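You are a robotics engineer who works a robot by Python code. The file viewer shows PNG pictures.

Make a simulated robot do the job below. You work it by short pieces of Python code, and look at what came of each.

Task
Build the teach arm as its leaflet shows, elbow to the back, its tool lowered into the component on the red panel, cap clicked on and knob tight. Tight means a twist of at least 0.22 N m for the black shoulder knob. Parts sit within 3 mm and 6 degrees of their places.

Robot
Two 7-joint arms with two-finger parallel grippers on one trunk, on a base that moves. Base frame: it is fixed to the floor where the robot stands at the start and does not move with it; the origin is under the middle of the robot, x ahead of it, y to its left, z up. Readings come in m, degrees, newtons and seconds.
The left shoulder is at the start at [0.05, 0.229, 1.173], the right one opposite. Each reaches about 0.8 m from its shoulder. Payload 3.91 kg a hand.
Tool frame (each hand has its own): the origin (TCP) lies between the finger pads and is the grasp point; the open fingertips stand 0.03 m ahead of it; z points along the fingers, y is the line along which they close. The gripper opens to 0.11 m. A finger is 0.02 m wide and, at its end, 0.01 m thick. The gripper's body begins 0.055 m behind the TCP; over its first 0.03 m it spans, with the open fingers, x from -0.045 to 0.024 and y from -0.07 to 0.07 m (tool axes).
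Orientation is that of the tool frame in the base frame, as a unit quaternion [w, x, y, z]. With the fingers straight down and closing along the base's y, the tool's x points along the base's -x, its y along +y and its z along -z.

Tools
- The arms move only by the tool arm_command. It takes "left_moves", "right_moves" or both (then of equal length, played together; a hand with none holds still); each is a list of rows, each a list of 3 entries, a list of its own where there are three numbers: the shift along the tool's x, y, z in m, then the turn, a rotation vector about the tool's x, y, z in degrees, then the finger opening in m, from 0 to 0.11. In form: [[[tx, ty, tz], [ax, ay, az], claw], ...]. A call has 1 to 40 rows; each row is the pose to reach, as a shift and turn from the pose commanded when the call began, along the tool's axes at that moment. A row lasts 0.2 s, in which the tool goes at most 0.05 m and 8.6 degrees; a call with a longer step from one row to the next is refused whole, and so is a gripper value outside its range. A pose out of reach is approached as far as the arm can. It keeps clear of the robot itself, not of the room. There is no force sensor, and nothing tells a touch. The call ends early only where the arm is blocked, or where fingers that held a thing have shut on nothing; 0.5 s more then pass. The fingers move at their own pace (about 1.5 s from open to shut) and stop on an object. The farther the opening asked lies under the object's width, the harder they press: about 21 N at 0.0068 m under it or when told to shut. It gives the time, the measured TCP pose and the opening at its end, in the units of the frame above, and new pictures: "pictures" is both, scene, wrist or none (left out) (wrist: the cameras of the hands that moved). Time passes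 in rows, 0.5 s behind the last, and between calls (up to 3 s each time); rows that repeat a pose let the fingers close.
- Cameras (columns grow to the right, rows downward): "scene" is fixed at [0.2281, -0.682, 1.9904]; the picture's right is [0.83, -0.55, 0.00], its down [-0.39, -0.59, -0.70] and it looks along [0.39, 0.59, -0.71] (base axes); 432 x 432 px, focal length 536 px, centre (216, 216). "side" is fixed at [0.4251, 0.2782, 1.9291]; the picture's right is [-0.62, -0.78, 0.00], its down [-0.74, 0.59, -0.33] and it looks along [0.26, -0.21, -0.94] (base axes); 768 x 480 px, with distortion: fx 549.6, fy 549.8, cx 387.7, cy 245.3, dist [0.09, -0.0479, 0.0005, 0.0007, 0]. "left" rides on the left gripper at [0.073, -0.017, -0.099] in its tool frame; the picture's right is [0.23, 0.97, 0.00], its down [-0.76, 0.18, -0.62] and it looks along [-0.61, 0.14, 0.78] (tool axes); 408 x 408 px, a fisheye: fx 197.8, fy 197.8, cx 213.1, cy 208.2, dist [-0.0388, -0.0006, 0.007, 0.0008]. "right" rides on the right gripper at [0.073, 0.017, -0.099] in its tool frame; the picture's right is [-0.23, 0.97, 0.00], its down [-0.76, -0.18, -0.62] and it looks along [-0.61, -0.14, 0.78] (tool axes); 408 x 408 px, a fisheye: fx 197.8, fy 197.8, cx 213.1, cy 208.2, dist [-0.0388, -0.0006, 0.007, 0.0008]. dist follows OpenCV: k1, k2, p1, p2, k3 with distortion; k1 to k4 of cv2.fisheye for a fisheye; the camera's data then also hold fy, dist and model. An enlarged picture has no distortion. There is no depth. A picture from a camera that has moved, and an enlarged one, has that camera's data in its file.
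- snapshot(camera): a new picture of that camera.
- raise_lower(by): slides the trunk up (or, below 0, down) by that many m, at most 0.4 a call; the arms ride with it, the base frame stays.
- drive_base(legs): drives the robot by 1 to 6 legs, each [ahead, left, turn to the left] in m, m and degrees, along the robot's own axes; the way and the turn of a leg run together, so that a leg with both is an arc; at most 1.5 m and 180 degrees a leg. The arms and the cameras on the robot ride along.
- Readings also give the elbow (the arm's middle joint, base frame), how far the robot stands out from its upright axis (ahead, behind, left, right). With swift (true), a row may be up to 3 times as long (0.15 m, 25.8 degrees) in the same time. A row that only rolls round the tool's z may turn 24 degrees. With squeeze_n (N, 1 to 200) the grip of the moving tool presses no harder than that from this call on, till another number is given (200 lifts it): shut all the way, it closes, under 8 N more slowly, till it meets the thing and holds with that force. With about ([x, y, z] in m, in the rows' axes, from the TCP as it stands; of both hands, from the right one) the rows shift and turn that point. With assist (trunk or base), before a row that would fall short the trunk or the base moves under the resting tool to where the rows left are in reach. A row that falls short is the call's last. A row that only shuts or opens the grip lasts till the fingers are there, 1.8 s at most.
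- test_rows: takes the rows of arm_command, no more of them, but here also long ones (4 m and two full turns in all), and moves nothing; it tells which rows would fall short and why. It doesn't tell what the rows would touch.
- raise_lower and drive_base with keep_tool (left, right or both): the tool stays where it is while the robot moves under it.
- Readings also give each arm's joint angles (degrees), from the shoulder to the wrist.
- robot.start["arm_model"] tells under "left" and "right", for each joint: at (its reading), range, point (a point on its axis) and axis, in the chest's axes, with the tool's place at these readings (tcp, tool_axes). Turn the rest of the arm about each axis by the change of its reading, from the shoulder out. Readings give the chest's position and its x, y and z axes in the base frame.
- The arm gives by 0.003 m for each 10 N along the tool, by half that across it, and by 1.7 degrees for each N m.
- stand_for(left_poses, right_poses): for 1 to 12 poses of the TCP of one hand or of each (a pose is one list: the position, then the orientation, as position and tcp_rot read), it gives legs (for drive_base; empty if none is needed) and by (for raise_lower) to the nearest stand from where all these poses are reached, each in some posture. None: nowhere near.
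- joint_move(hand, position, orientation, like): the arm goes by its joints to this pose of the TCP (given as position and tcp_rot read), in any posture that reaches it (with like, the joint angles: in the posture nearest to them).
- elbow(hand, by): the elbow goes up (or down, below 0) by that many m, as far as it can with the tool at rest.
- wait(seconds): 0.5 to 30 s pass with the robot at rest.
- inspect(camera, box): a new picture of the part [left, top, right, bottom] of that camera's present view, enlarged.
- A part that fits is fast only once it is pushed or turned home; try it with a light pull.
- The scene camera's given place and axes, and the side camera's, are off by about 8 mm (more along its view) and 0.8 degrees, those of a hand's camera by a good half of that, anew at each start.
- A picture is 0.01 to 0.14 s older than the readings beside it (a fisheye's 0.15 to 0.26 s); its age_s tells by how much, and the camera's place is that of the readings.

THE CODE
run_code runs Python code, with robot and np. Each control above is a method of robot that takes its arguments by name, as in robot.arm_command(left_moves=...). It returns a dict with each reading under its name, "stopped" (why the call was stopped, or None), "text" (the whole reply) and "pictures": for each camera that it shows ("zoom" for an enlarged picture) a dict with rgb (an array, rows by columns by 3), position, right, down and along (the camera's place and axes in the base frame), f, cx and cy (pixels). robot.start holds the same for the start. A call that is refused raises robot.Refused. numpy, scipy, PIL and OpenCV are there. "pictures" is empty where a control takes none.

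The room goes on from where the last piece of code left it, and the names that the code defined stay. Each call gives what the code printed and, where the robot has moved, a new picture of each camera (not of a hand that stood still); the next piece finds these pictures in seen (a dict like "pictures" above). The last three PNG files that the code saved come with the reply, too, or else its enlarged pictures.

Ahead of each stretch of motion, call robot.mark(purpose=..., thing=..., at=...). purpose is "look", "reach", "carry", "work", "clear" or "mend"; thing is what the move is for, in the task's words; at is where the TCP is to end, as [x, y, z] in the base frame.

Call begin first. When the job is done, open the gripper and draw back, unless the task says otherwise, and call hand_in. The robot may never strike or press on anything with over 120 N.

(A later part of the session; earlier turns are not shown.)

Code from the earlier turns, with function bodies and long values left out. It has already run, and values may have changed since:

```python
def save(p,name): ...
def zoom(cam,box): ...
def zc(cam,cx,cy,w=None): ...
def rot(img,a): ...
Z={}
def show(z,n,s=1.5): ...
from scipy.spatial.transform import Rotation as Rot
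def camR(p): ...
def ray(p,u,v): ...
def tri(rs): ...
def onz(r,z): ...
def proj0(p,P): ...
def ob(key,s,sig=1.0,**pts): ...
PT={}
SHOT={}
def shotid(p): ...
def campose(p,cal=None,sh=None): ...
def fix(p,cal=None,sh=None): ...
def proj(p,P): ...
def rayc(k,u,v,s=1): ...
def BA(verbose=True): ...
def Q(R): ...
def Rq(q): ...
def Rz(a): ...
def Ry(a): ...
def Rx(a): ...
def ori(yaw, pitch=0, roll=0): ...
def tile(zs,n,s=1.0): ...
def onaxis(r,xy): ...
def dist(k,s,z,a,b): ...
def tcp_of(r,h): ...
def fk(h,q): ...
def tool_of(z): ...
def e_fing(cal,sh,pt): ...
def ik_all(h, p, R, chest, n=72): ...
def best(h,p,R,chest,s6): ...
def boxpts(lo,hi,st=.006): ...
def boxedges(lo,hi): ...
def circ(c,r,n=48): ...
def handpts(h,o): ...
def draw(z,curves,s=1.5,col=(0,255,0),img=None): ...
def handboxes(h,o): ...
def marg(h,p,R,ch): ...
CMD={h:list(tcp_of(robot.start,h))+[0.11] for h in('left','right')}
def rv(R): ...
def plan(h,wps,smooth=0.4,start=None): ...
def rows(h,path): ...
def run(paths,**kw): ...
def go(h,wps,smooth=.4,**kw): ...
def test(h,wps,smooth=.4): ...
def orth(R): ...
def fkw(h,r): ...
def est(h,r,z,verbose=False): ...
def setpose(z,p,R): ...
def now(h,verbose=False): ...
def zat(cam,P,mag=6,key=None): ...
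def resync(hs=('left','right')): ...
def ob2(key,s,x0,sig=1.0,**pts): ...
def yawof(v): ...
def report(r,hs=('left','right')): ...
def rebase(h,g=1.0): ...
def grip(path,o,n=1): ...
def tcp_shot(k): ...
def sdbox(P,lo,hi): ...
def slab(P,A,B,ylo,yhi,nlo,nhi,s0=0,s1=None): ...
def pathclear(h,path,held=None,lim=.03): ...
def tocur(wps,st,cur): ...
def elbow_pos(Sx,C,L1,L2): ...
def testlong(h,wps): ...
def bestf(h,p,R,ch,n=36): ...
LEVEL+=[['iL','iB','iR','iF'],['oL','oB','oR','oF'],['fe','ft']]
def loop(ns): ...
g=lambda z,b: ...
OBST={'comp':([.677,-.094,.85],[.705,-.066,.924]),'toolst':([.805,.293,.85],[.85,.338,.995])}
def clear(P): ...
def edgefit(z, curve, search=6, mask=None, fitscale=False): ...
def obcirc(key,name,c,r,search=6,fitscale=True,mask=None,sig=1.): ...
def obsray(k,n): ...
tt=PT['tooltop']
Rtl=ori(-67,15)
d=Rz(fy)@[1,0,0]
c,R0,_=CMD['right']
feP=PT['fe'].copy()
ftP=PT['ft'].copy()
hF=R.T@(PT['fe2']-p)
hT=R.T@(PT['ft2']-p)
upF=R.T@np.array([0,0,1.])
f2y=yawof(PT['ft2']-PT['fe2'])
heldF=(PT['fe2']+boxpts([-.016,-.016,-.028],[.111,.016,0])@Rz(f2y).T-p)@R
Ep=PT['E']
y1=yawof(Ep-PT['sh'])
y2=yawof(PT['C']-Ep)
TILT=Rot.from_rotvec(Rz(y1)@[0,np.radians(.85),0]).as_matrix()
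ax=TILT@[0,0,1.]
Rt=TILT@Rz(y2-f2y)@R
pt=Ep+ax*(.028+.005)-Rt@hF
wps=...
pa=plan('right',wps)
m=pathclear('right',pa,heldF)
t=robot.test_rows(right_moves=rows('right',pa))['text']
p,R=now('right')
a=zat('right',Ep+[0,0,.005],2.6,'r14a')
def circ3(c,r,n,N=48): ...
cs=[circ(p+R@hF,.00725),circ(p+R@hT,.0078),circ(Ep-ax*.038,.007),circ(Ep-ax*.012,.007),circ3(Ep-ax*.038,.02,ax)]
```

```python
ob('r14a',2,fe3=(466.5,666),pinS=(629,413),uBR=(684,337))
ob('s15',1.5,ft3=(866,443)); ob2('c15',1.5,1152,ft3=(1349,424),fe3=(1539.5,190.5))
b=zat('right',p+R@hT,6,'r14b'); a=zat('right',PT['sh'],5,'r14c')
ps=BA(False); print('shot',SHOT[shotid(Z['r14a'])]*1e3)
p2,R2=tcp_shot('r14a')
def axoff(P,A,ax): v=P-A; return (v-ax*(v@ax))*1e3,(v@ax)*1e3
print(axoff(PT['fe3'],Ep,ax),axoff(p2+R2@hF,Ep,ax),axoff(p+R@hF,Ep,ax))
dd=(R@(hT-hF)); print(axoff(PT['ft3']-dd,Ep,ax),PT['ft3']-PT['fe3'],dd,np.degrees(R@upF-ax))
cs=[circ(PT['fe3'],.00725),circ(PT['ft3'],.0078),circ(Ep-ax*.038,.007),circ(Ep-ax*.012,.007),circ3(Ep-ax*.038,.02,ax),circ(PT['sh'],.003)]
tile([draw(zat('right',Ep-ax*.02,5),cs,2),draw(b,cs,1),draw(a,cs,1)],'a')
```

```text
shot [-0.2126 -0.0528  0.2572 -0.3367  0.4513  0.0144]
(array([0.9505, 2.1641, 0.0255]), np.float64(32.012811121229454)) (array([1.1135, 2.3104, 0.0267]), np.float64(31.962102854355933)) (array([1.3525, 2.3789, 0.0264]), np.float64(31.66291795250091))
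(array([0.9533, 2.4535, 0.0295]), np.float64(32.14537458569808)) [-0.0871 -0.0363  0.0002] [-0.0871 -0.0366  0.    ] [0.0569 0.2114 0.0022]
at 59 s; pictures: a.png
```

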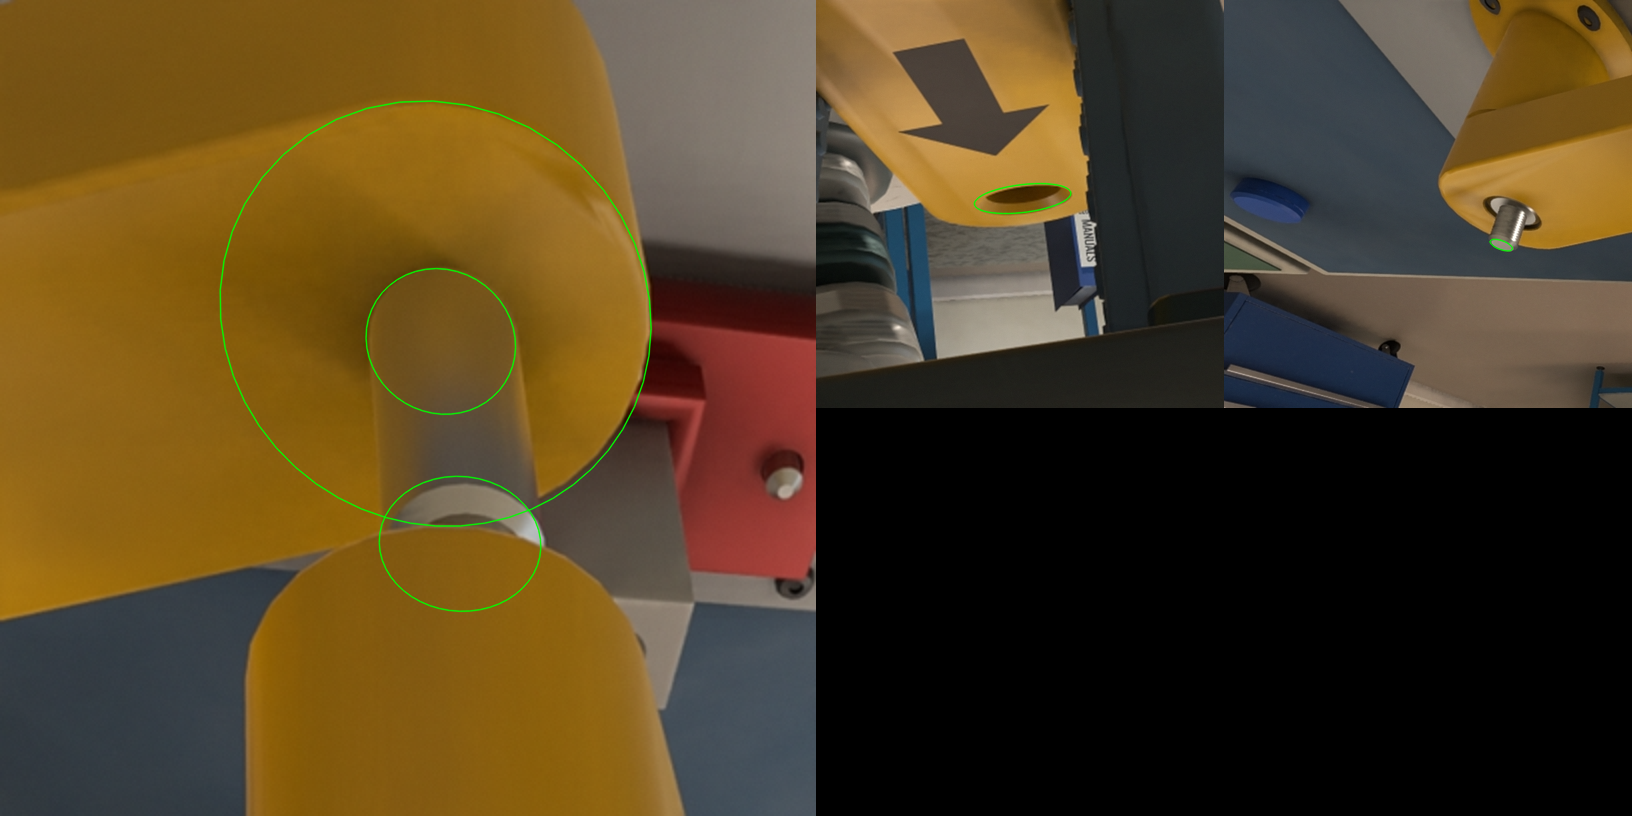

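```python
c=CMD['right'][0]+[-.001,-.0023,0]; Rn=Rx(.2)@CMD['right'][1]
go('right',[dict(p=c-ax*.004,R=Rn,t=.3),dict(p=c-ax*.021,v=.018)])
p,R=now('right'); print(axoff(p+R@hF,Ep,ax),np.degrees(R@upF-ax))
cs=[circ(p+R@hF,.00725),circ(p+R@hT,.0078),circ(Ep-ax*.038,.007),circ3(Ep-ax*.038,.02,ax)]
tile([draw(zat('right',Ep-ax*.005,3,'r15a'),cs,2),draw(zat('scene',p-[0,0,.03],6,'c16'),cs,2)],'a')
```

```text
right t 61.5 p [ 0.7502 -0.0554  1.0298] err mm [ 1.4  2.4 -1.1] deg [-0.43 -0.    0.01] w 0.0315 q [112.5, 21.2, -119.8, 84.1, -45.5, 94.9, 40.3] elb [0.7024, -0.2757, 1.2755] chest [0.3163, -0.0248, 1.1729]
(array([ 0.4272,  0.0159, -0.0019]), np.float64(10.807346341960626)) [-0.004   0.2285  0.0028]
at 62 s; pictures: scene, right, side, a.png
```

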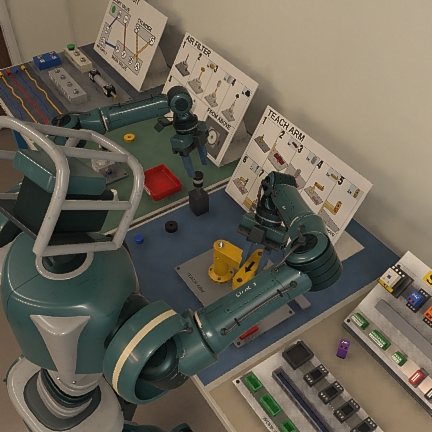

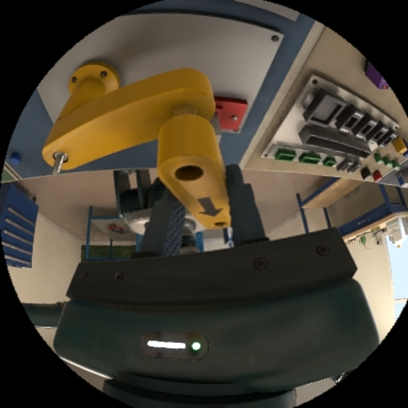

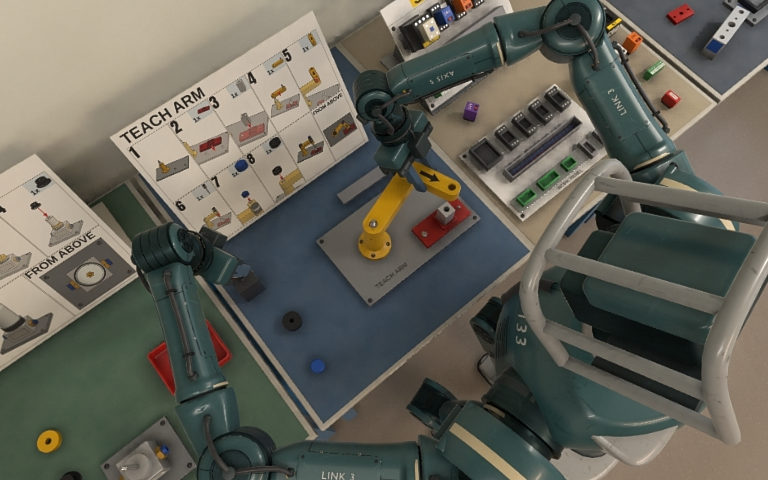

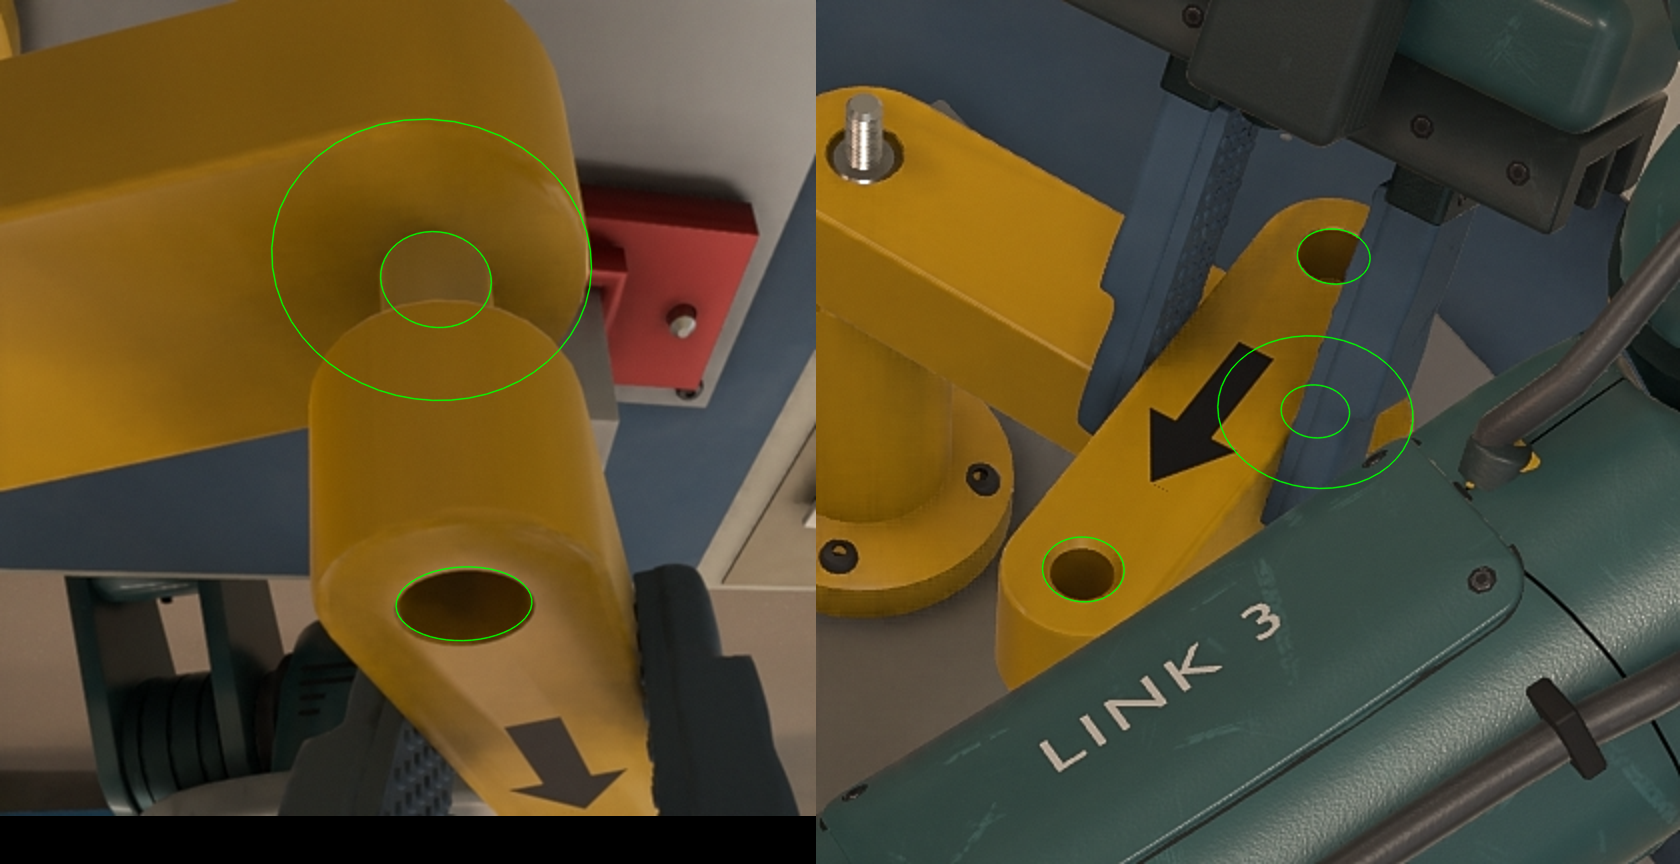

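```python
c=CMD['right'][0].copy()
go('right',[dict(p=c-ax*.0218,v=.026)])
p,R=now('right'); print(axoff(p+R@hF,Ep,ax),np.degrees(R@upF-ax),p+R@hT-PT['C'])
cs=[circ(p+R@hF,.00725),circ(p+R@hT,.0078),circ(Ep,.003)]
tile([draw(zat('right',Ep-ax*.02,3,'r16a'),cs,2),draw(zat('side',p-[0,0,.03],6,'s17'),cs,1.5)],'a')
```

```text
right t 63.1 p [ 0.7501 -0.0554  1.0096] err mm [1.4 2.1 0.5] deg [-0.37 -0.09  0.04] w 0.0315 q [110.4, 20.9, -120.4, 84.3, -47.0, 92.8, 40.2] elb [0.7034, -0.2723, 1.2666] chest [0.3161, -0.0249, 1.1729]
(array([ 0.4299, -0.2387, -0.0055]), np.float64(-9.305672809894384)) [-0.0859  0.1677  0.0025] [0.001  0.0002 0.0792]
at 63 s; pictures: scene, right, side, a.png
```

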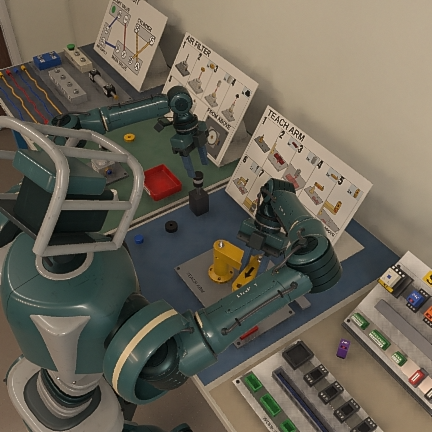

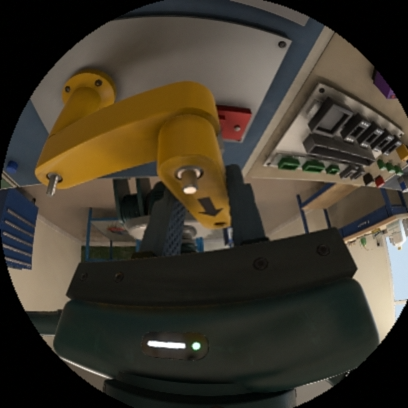

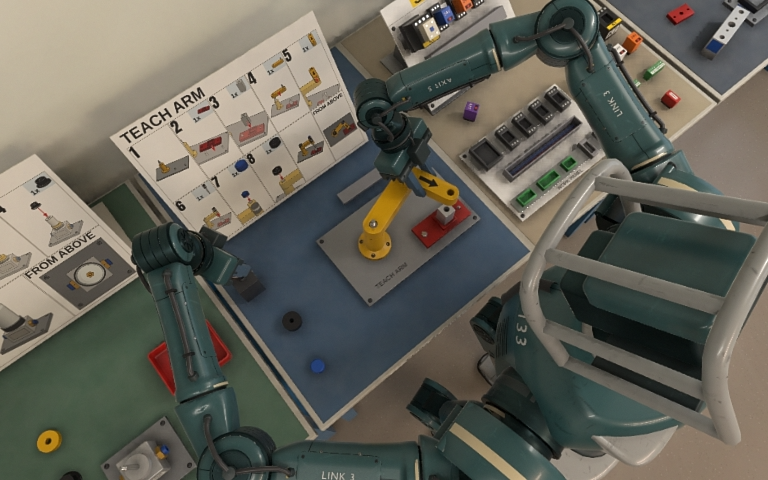

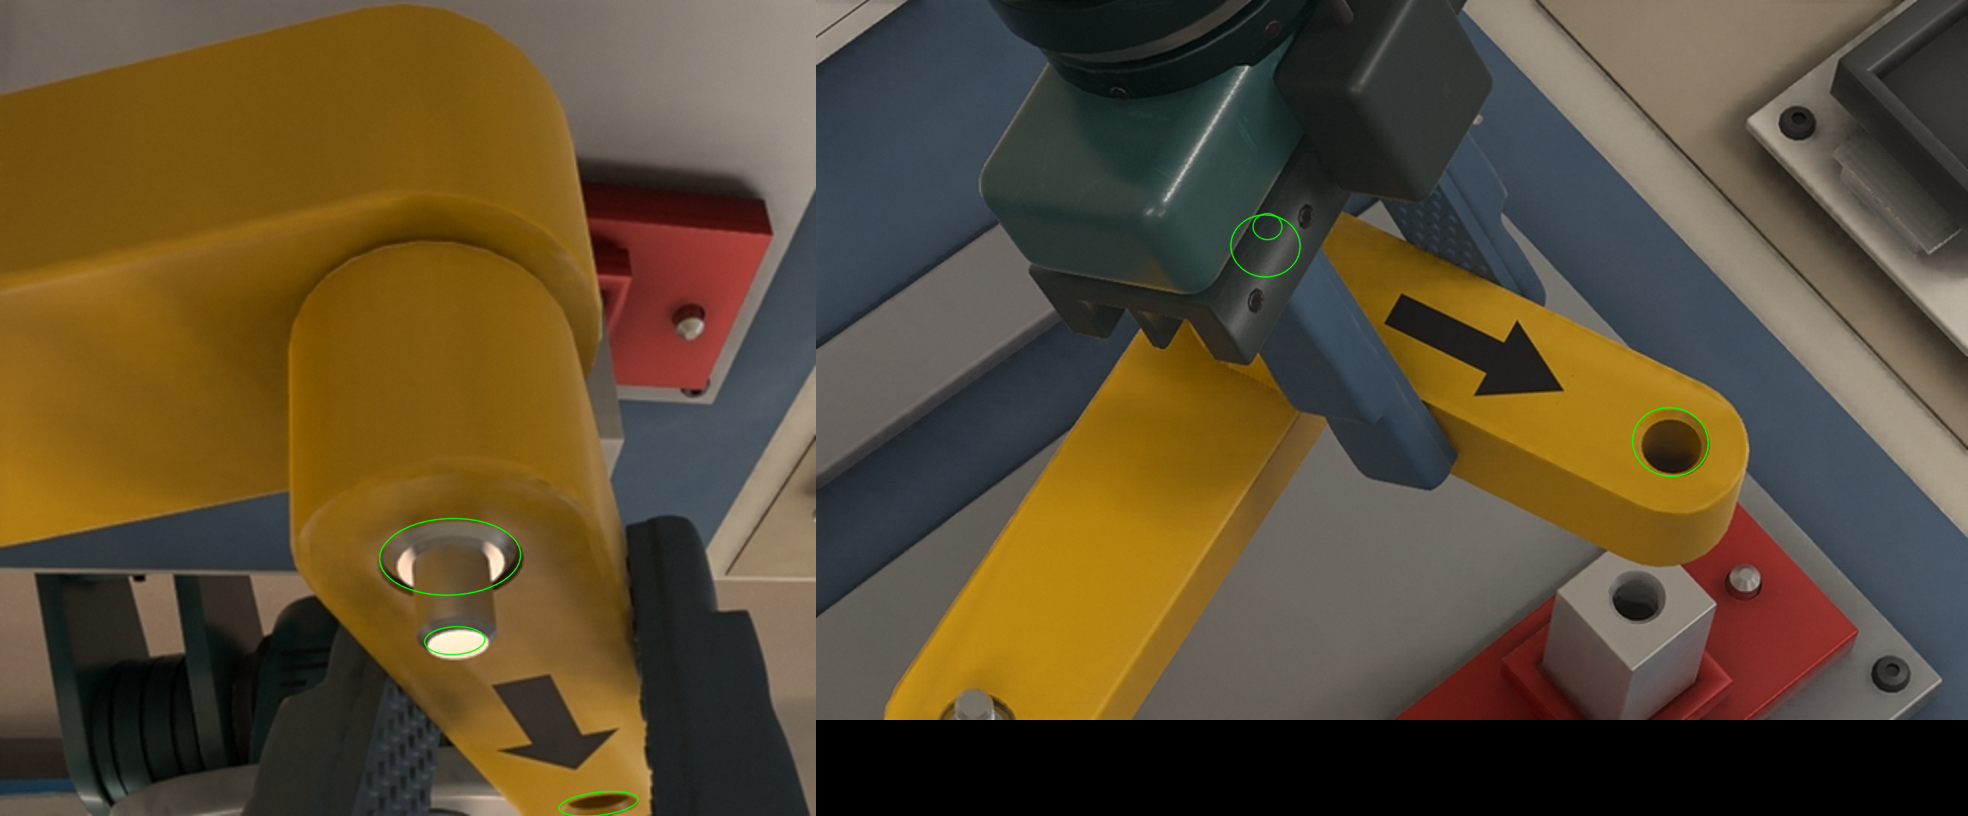

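```python
c,R0,_=CMD['right']; pa=[(c,R0,.056)]
rest=np.array([.77,-.30,1.06])
pa+=plan('right',[dict(p=c+[.008,0,.05],v=.12),dict(p=rest,R=ori(-192,10),v=.2)],start=pa[-1]); print(len(pa),pathclear('right',pa[3:]))
t=robot.test_rows(right_moves=rows('right',pa))['text']; print(t); assert 'every row' in t
robot.mark(purpose='clear',thing='forearm',at=[float(v) for v in rest])
run({'right':pa})
M=(Ep+PT['C'])/2
tile([zat('side',M,6,'s18'),zat('scene',M,6,'c18')],'a',1.5)
a=zat('left',tt-[0,0,.03],3.5,'l8a')
tile([zat('right',M+[0,0,.01],4,'r17'),draw(a,[circ(tt,.014),circ(tt-[0,0,.075],.00615),np.array([PT['hFL'],PT['hFR'],PT['hBR']])],1)],'b',2)
```

```text
12 {'epin': (0.0278, 0)}
every row is in reach
right t 66.4 p [ 0.77   -0.2972  1.0607] err mm [-0.   2.8  0.7] deg [-0.37  0.02 -0.13] w 0.056 q [129.4, 69.6, -124.0, 105.2, -68.7, 95.9, 56.2] elb [0.5716, -0.4948, 1.2448] chest [0.3163, -0.0249, 1.1732]
at 66 s; pictures: scene, right, side, a.png, b.png
```

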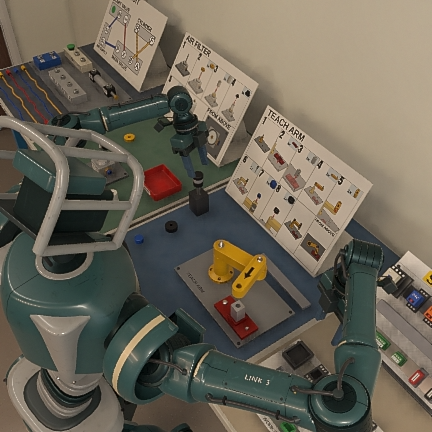

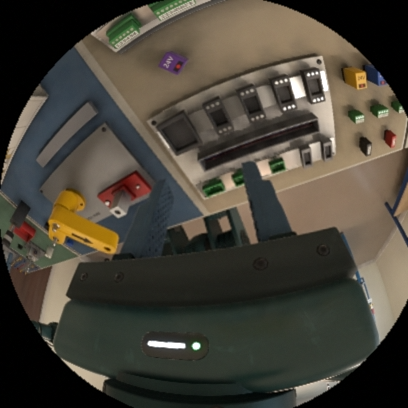

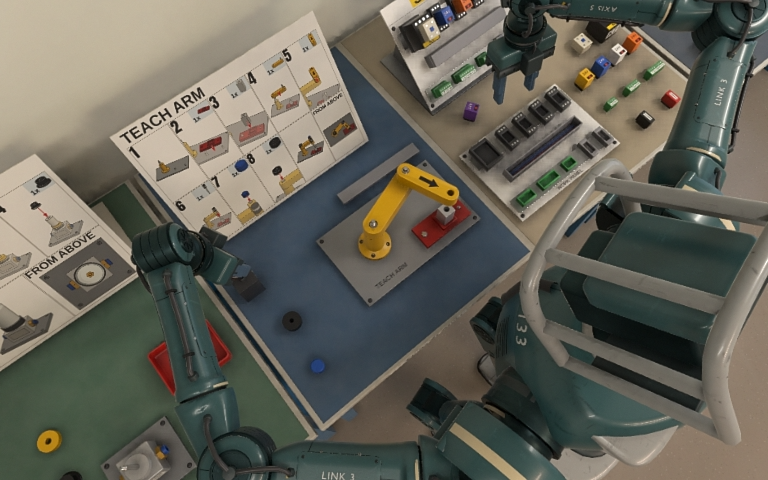

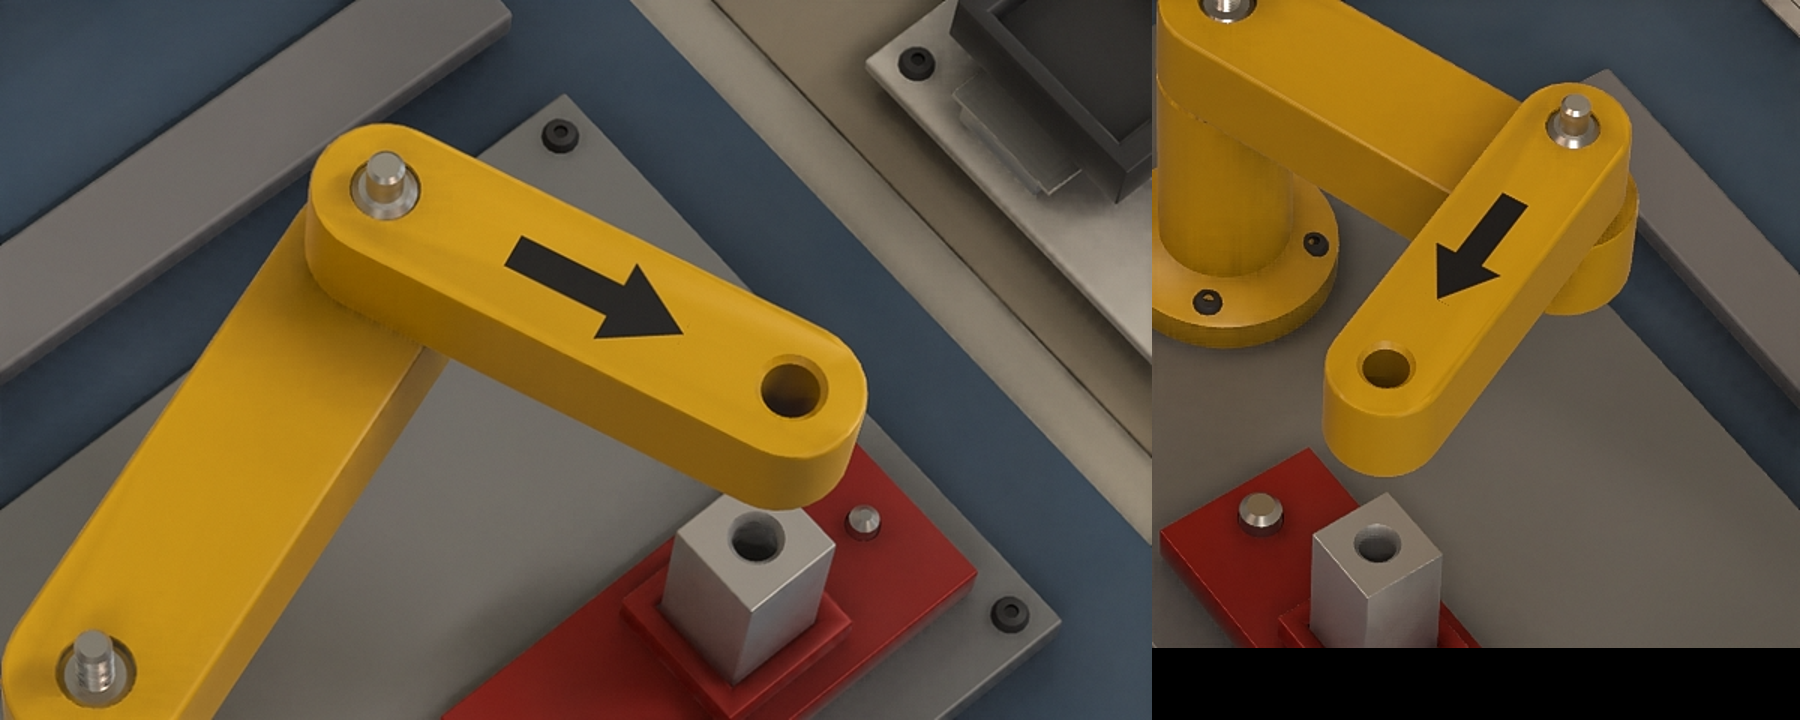

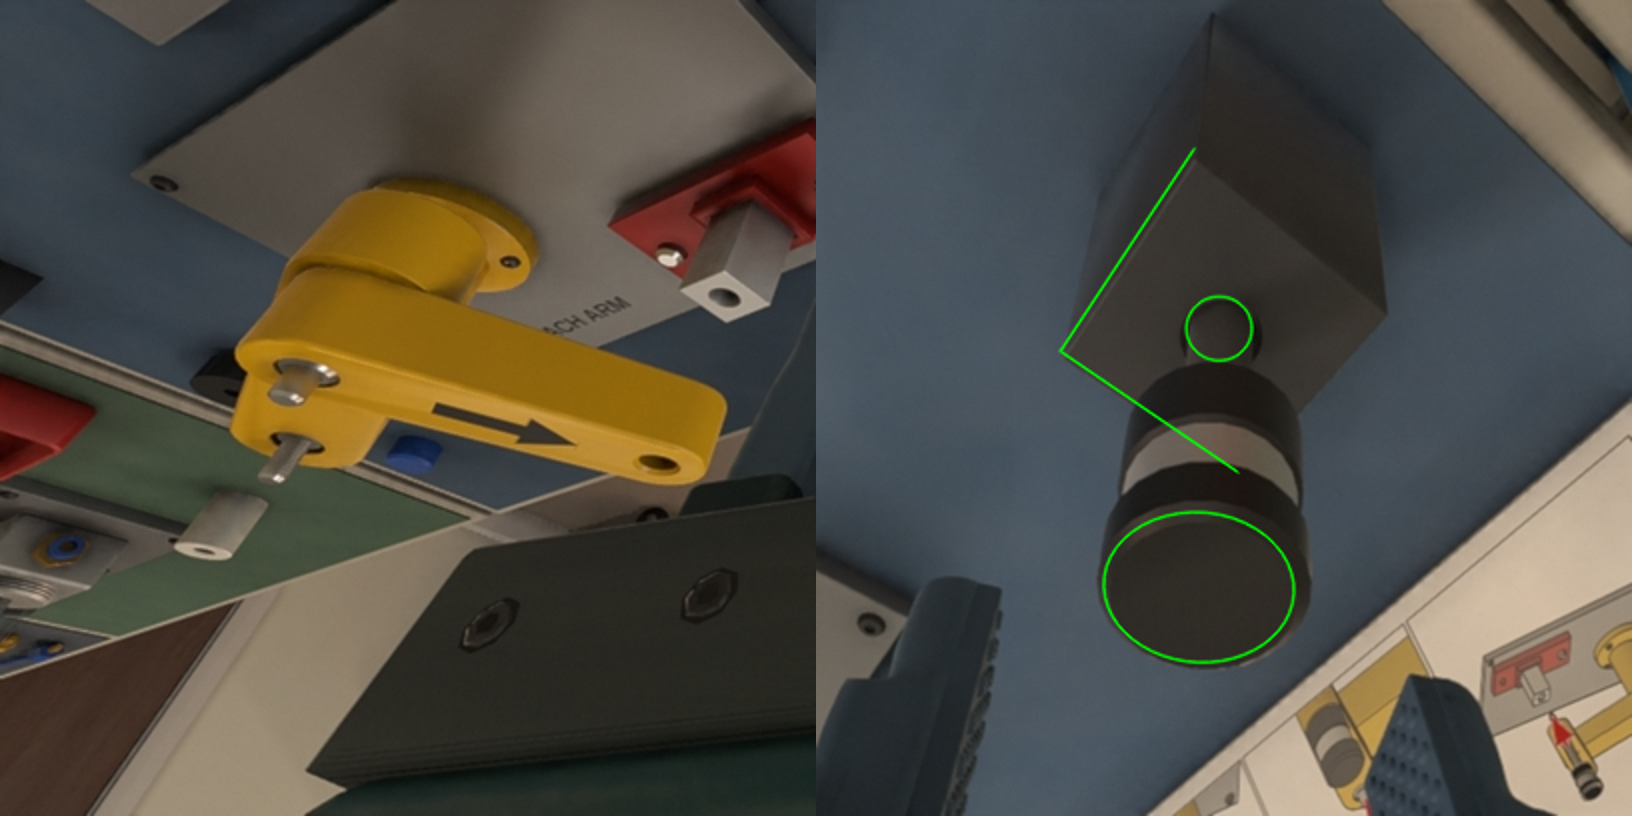

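```python
ob('s18',1.5,E2=(385.5,167.5),T=(792.5,386.5)); ob2('c18',1.5,1152,E2=(1575.5,104),T=(1387,364.5))
ob('r17',2,E2=(286,399),T=(659,464),C=(725,297.5),sh=(271,479),scBL=(163,185),pinL=(667,260))
ob2('l8a',2,816,hFL=(1198,159),hFR=(1066,359),tooltop=(1203,593))
ps=BA(); print(SHOT[shotid(Z['l8a'])]*1e3)
for n in['E2','T','C','tooltop','hFL','hBR','knob','cap','sh']: print(n,PT[n])
tt=PT['tooltop']; print((PT['hFL']+PT['hBR'])/2)
print('head bottom',onaxis(rayc('c_tool',503,263,2),tt))
ptl=tt-[0,0,.017]-Rtl[:,2]*.014
dT=PT['T']-tt
testlong('left',[dict(p=ptl),dict(p=ptl+[0,0,.09]),dict(p=[.77,.15,1.165]),dict(p=ptl+dT+[0,0,.165]),dict(p=ptl+dT+[0,0,.036])])
```

```text
cost 101.46143416535023 783 outl [('l1b', 'sh', array([-2.1,  1.8])), ('r1c', 'ep', array([2.2, 2.1]))]
scene [ 2.6 -2.3 -8.5] [ 0.13 -0.05  0.03] +- [1.7 2.  1.1] [0.08 0.07 0.05]
side [ 0.2  2.9 -5.4] [ 0.08 -0.16  0.06] +- [2.1 1.4 0.9] [0.07 0.1  0.04]
left [-2.4 -0.2 -7.9] [-0.27 -0.11 -0.04] +- [0.4 0.4 0.5] [0.1  0.07 0.07]
right [ 4.6 -2.9  1.1] [-0.28  0.31 -0.17] +- [0.3 0.3 0.4] [0.08 0.06 0.06]
[-0.5884  0.2308 -0.057   0.3873  0.7673 -0.2462]
E2 [ 0.779  -0.0431  1.0115]
T [ 0.6913 -0.0805  1.0011]
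C [ 0.691  -0.0803  0.9231]
tooltop [0.8271 0.3164 0.9931]
hFL [0.8052 0.3377 0.919 ]
hBR [0.8487 0.2947 0.9194]
knob [0.7151 0.2908 0.8692]
cap [0.6142 0.3026 0.8653]
sh [0.7397 0.0657 0.9911]
[0.8269 0.3162 0.9192]
head bottom [0.827  0.3164 0.956 ]
every row is in reach
at 66 s; pictures: scene, side
```

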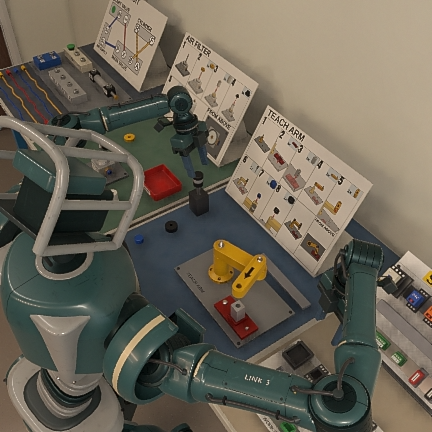

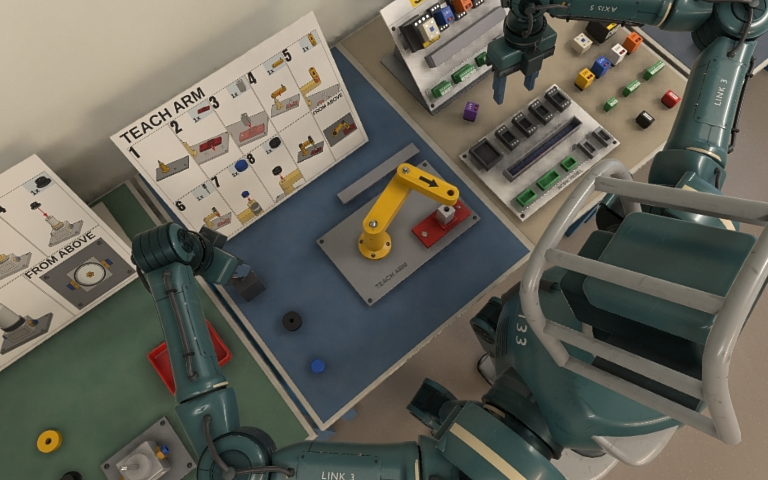

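```python
ptl=tt-[0,0,.015]-Rtl[:,2]*.014
CMD['left'][:2]=tcp_shot('l8a')
robot.mark(purpose='reach',thing='tool',at=[float(v) for v in ptl])
r=run({'left':grip(plan('left',[dict(p=ptl,R=Rtl,v=.08)]),.02,2)})
cs=[circ(tt,.014),circ(tt-[0,0,.074],.00615),circ(tt-[0,0,.037],.015),np.array([PT['hFL'],PT['hFR'],PT['hBR']])]
tile([draw(zat('left',tt-[0,0,.03],3,'l9a'),cs,2),draw(zat('scene',tt-[0,0,.04],6,'c19'),cs,2)],'a')
```

```text
left t 68.7 p [0.8263 0.3194 0.9914] err mm [ 0.6 -0.3 -0.2] deg [-0.24 -0.06  0.11] w 0.0311 q [86.8, 41.6, -84.2, 73.2, 97.9, -82.6, -47.8] elb [0.5165, 0.4477, 1.1595] chest [0.3163, -0.0248, 1.1732]
at 69 s; pictures: scene, left, side, a.png
```

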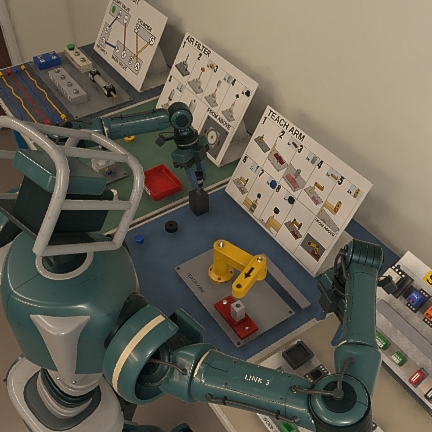

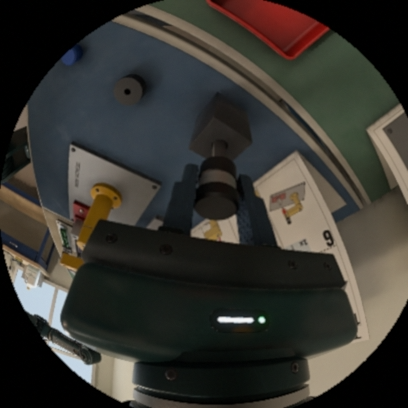

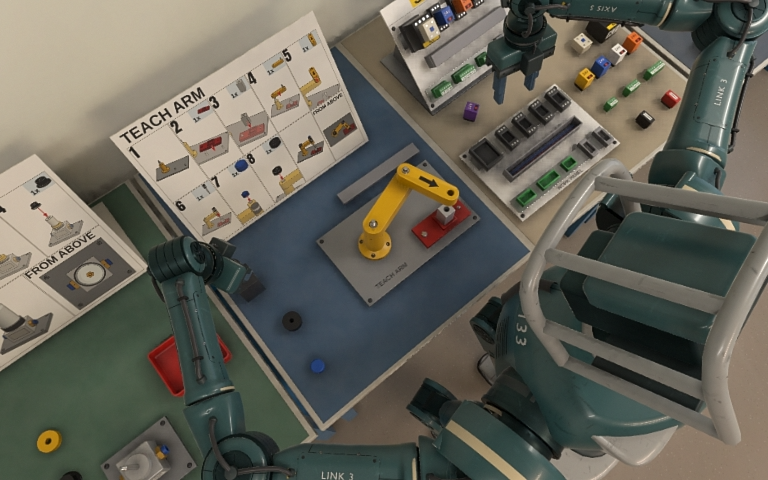

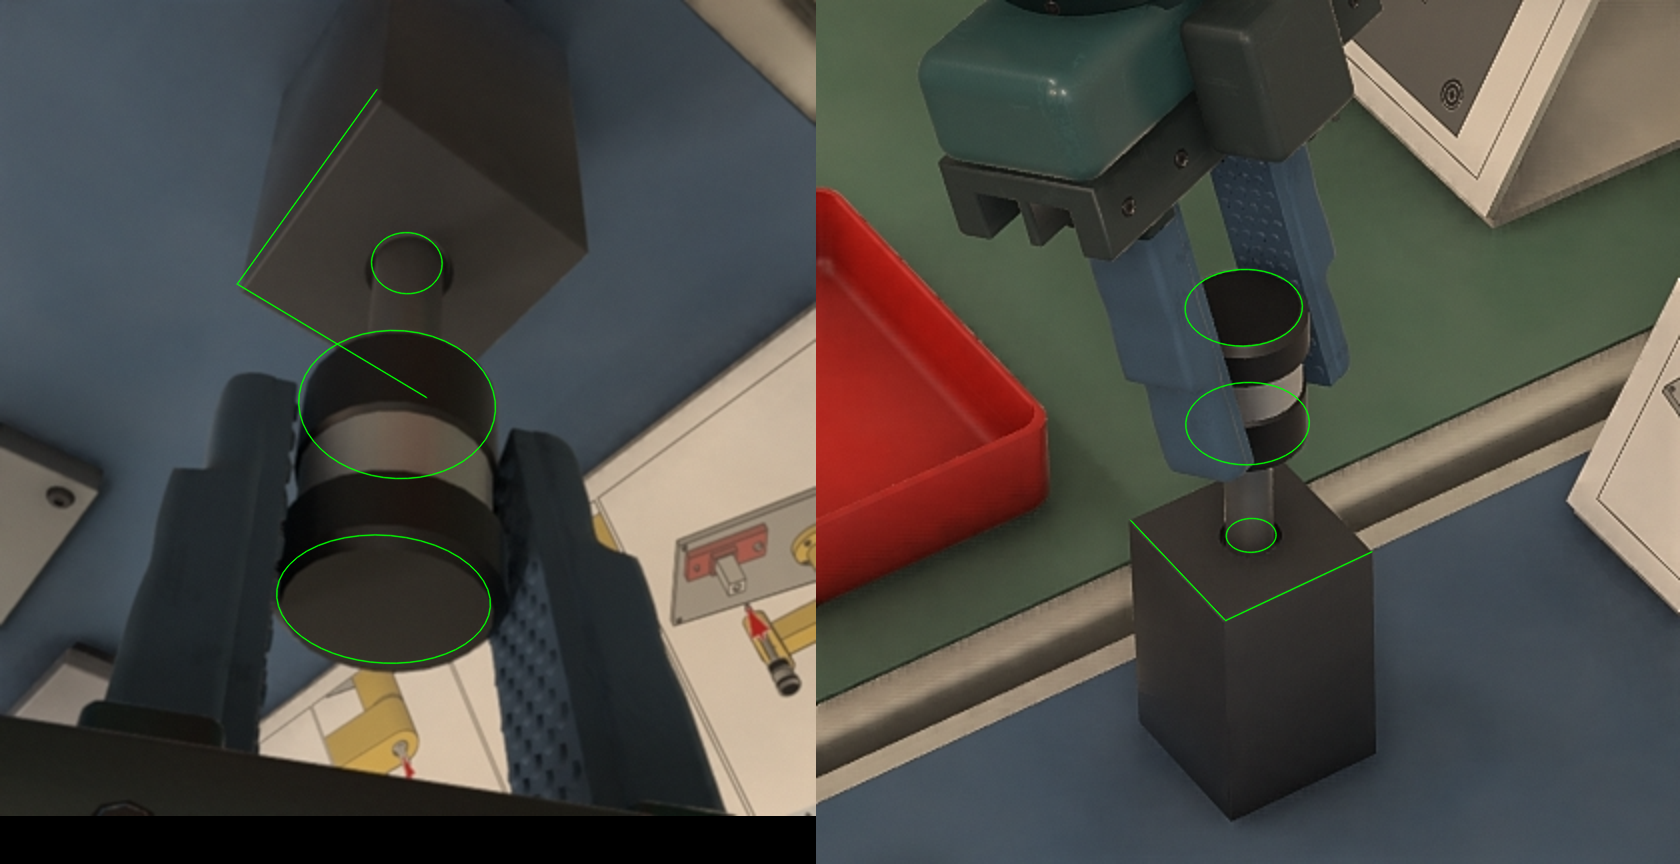

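```python
p,R=now('left'); CMD['left'][:2]=[p,R]
hTop=R.T@(tt-p); upL=R.T@np.array([0,0,1.])
OBST.pop('tool'); OBST['fore']=([.674,-.098,.972],[.796,-.026,1.003])
heldT=(tt+boxpts([-.006,-.006,-.143],[.006,.006,0])-p)@R
pt=PT['T']+[0,0,.148]-R@hTop
wps=[dict(p=p+[0,0,.10],v=.11),dict(p=[.775,.17,pt[2]+.014],v=.2),dict(p=pt+[0,0,.014],v=.2),dict(p=pt,v=.04)]
pa=plan('left',wps); print([ (x[0]-p).round(3) for x in pa[:8]]); print(pathclear('left',pa[5:],heldT))
robot.mark(purpose='carry',thing='tool',at=[float(v) for v in pt-[0,0,.111]])
run({'left':pa})
p,R=now('left'); top=p+R@hTop; dn=-R@upL
cs=[circ(top,.014),circ(top+dn*.037,.015),circ(top+dn*.14,.005),circ(PT['T'],.0078)]
tile([draw(zat('left',top+dn*.11,4,'l10a'),cs,2),draw(zat('scene',top+dn*.1,6,'c20'),cs,2)],'a')
tile([draw(zat('right',top+dn*.12,6,'r18'),cs,2),draw(zat('side',top+dn*.12,6,'s20'),cs,1.5)],'b')
```

```text
[array([0.   , 0.   , 0.005]), array([0.  , 0.  , 0.02]), array([0.   , 0.   , 0.041]), array([0.   , 0.   , 0.062]), array([-0.   , -0.001,  0.083]), array([-0.004, -0.013,  0.102]), array([-0.014, -0.04 ,  0.119]), array([-0.025, -0.073,  0.134])]
{'col': (0.0281, 7), 'fore': (0.0031, 14)}
left t 73.2 p [ 0.6886 -0.0773  1.1455] err mm [-1.9  0.1 -1.9] deg [ 0.16 -0.06 -0.46] w 0.0311 q [108.9, 1.3, -80.5, 91.4, 105.7, -84.4, 13.9] elb [0.6066, 0.2588, 1.276] chest [0.3163, -0.0248, 1.1725]
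at 73 s; pictures: scene, left, side, a.png, b.png
```

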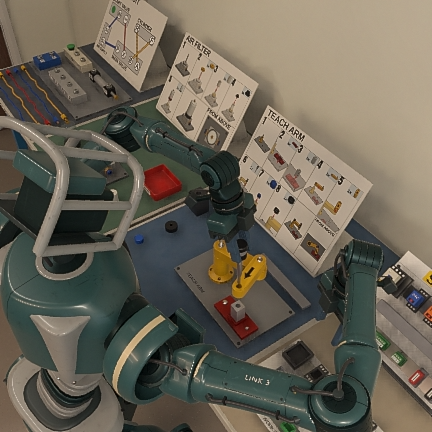

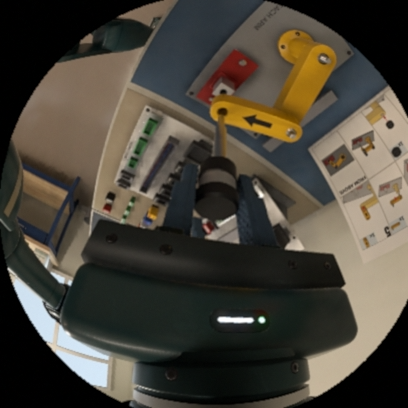

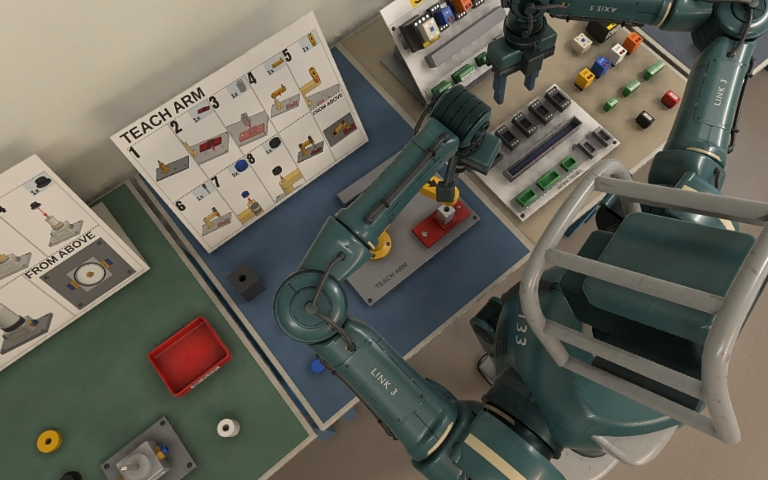

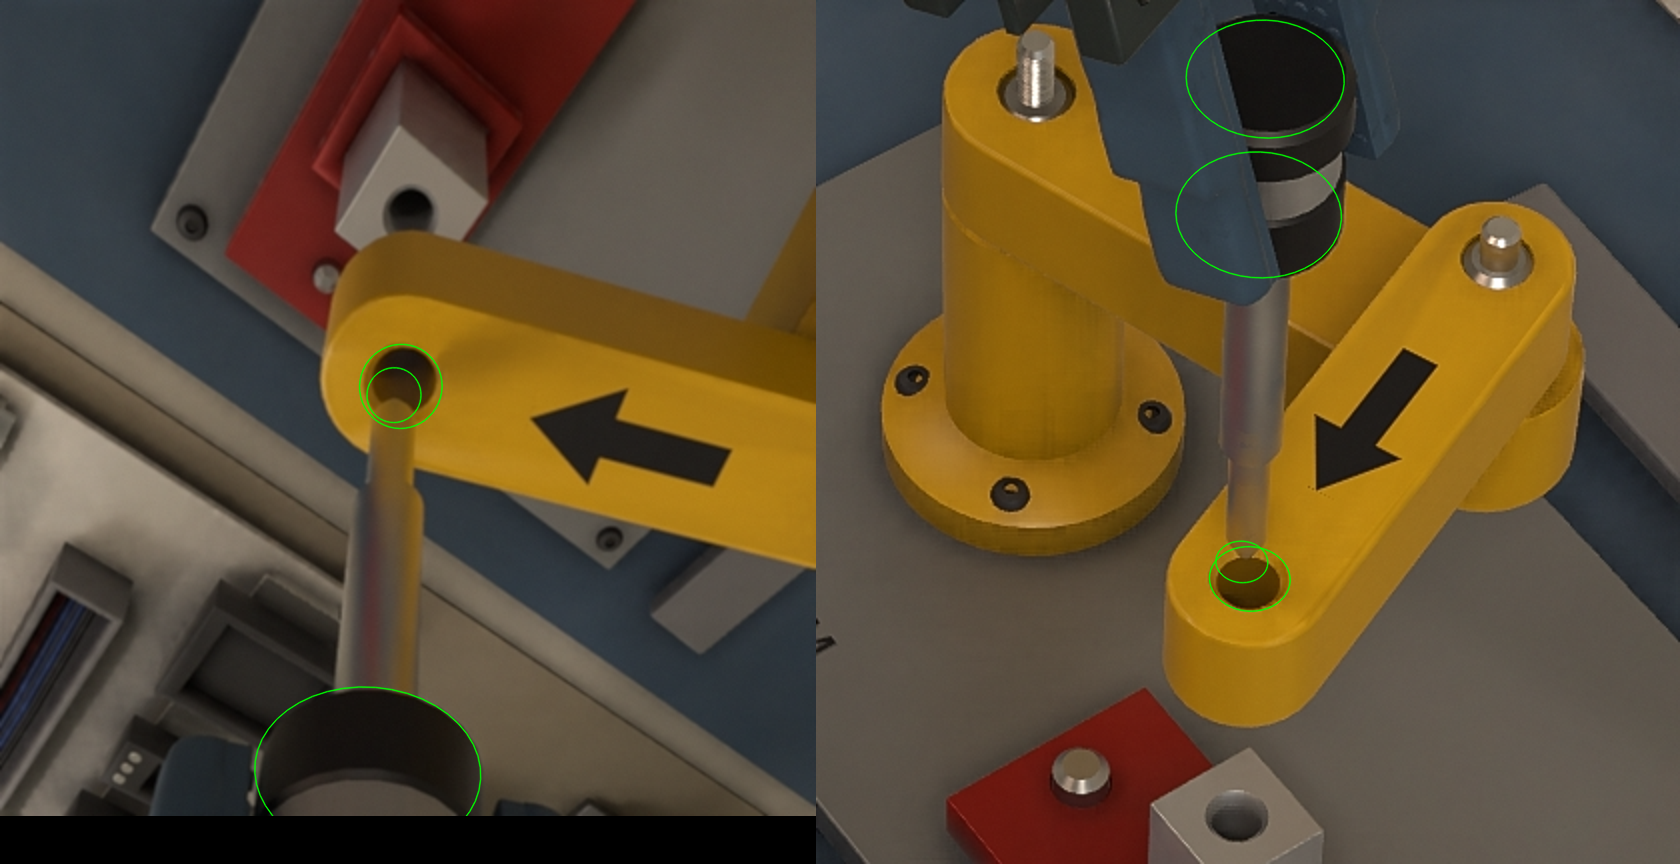

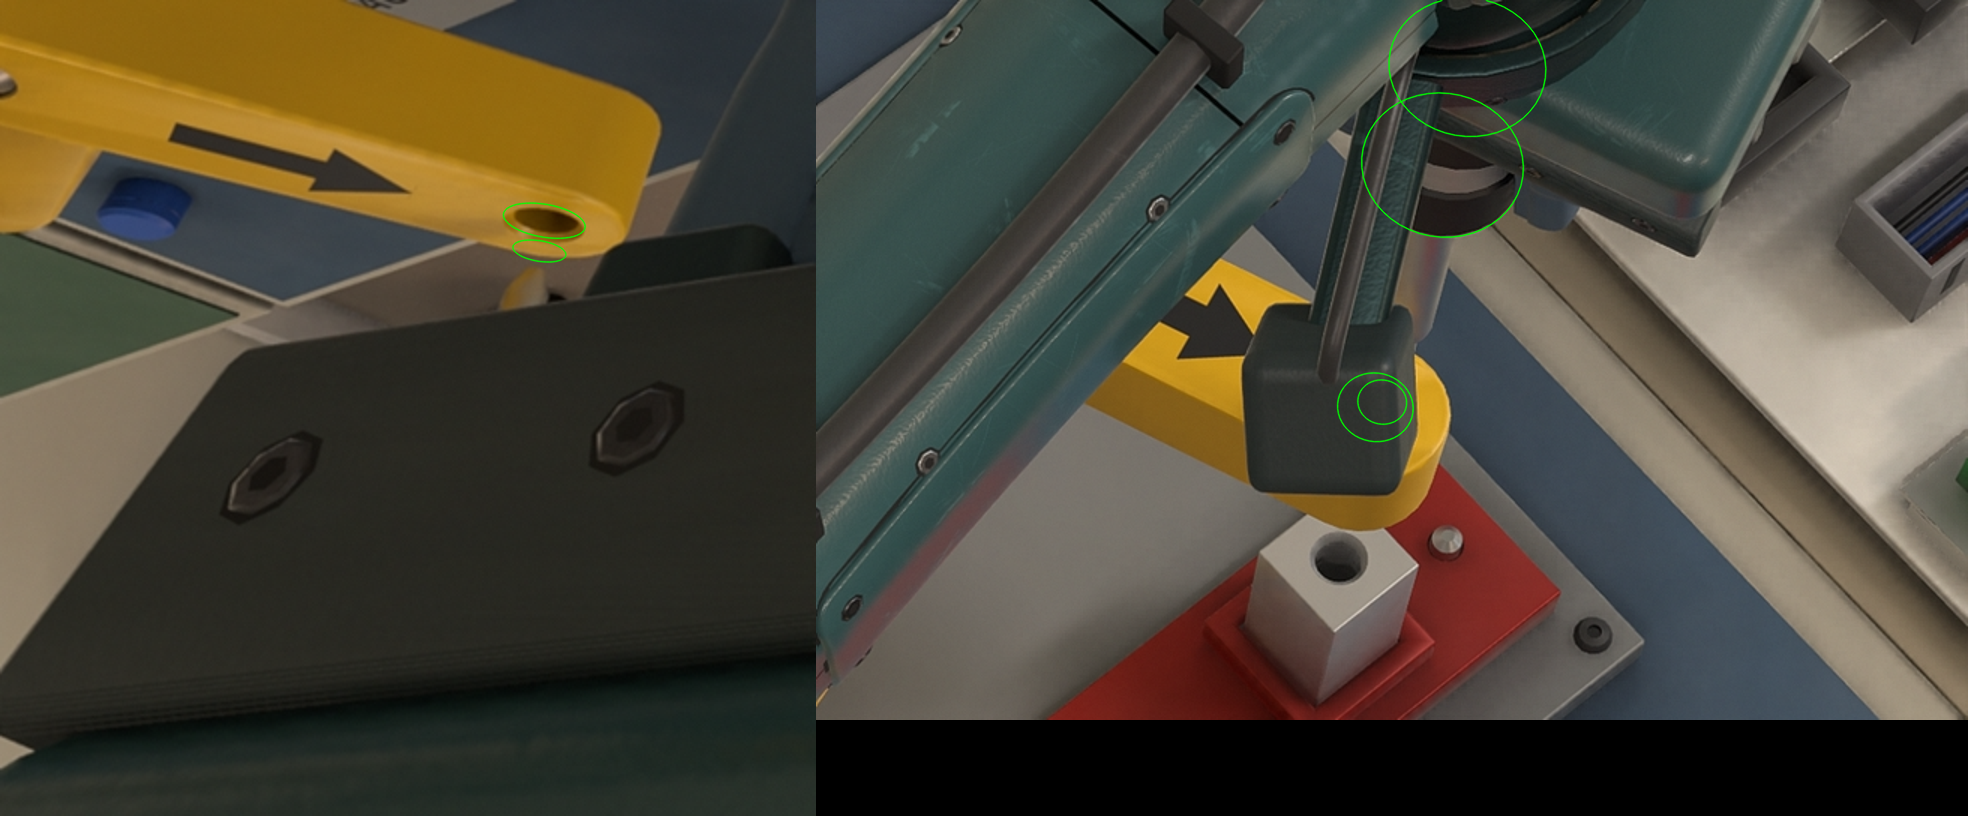

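```python
ob('l10a',2,T=(401.5,387),scFR=(192,222),scBR=(609.5,539),C=(410.5,216),tip=(394.5,406)); ob2('c20',2,816,tip=(1246.5,555)); ob('r18',2,tip=(535,269),T=(544,221))
BA(False); print('tip-T',(PT['tip']-PT['T'])*1e3,SHOT[shotid(Z['l10a'])]*1e3)
def plane(k,a,b,s):
    o,d1=rayc(k,*a,s);_,d2=rayc(k,*b,s);n=np.cross(d1,d2);return o,n/np.linalg.norm(n)
def axis_at(pl,z):
    A=np.array([n[:2] for o,n in pl]);b=np.array([n@o-n[2]*z for o,n in pl]); return np.r_[np.linalg.lstsq(A,b,rcond=None)[0],z]
pl=[plane('c20',(1257-816,300),(1246.5-816,555),2),plane('l10a',(394.5,406),(377.5,680),2)]
print((axis_at(pl,1.01)-PT['T'])*1e3,(axis_at(pl,1.10)-PT['T'])*1e3)
p,R=tcp_shot('l10a'); print((p+R@hTop-PT['T'])*1e3)
```

```text
tip-T [-1.6406 -0.1631  9.6568] [-0.01   -0.219   0.0711 -0.5957 -0.3324  0.0003]
[-1.3555 -0.0487  8.8955] [-1.5365  0.298  98.8955]
[ -1.9995  -0.1004 146.2373]
at 73 s; pictures: none, as the robot has not moved
```

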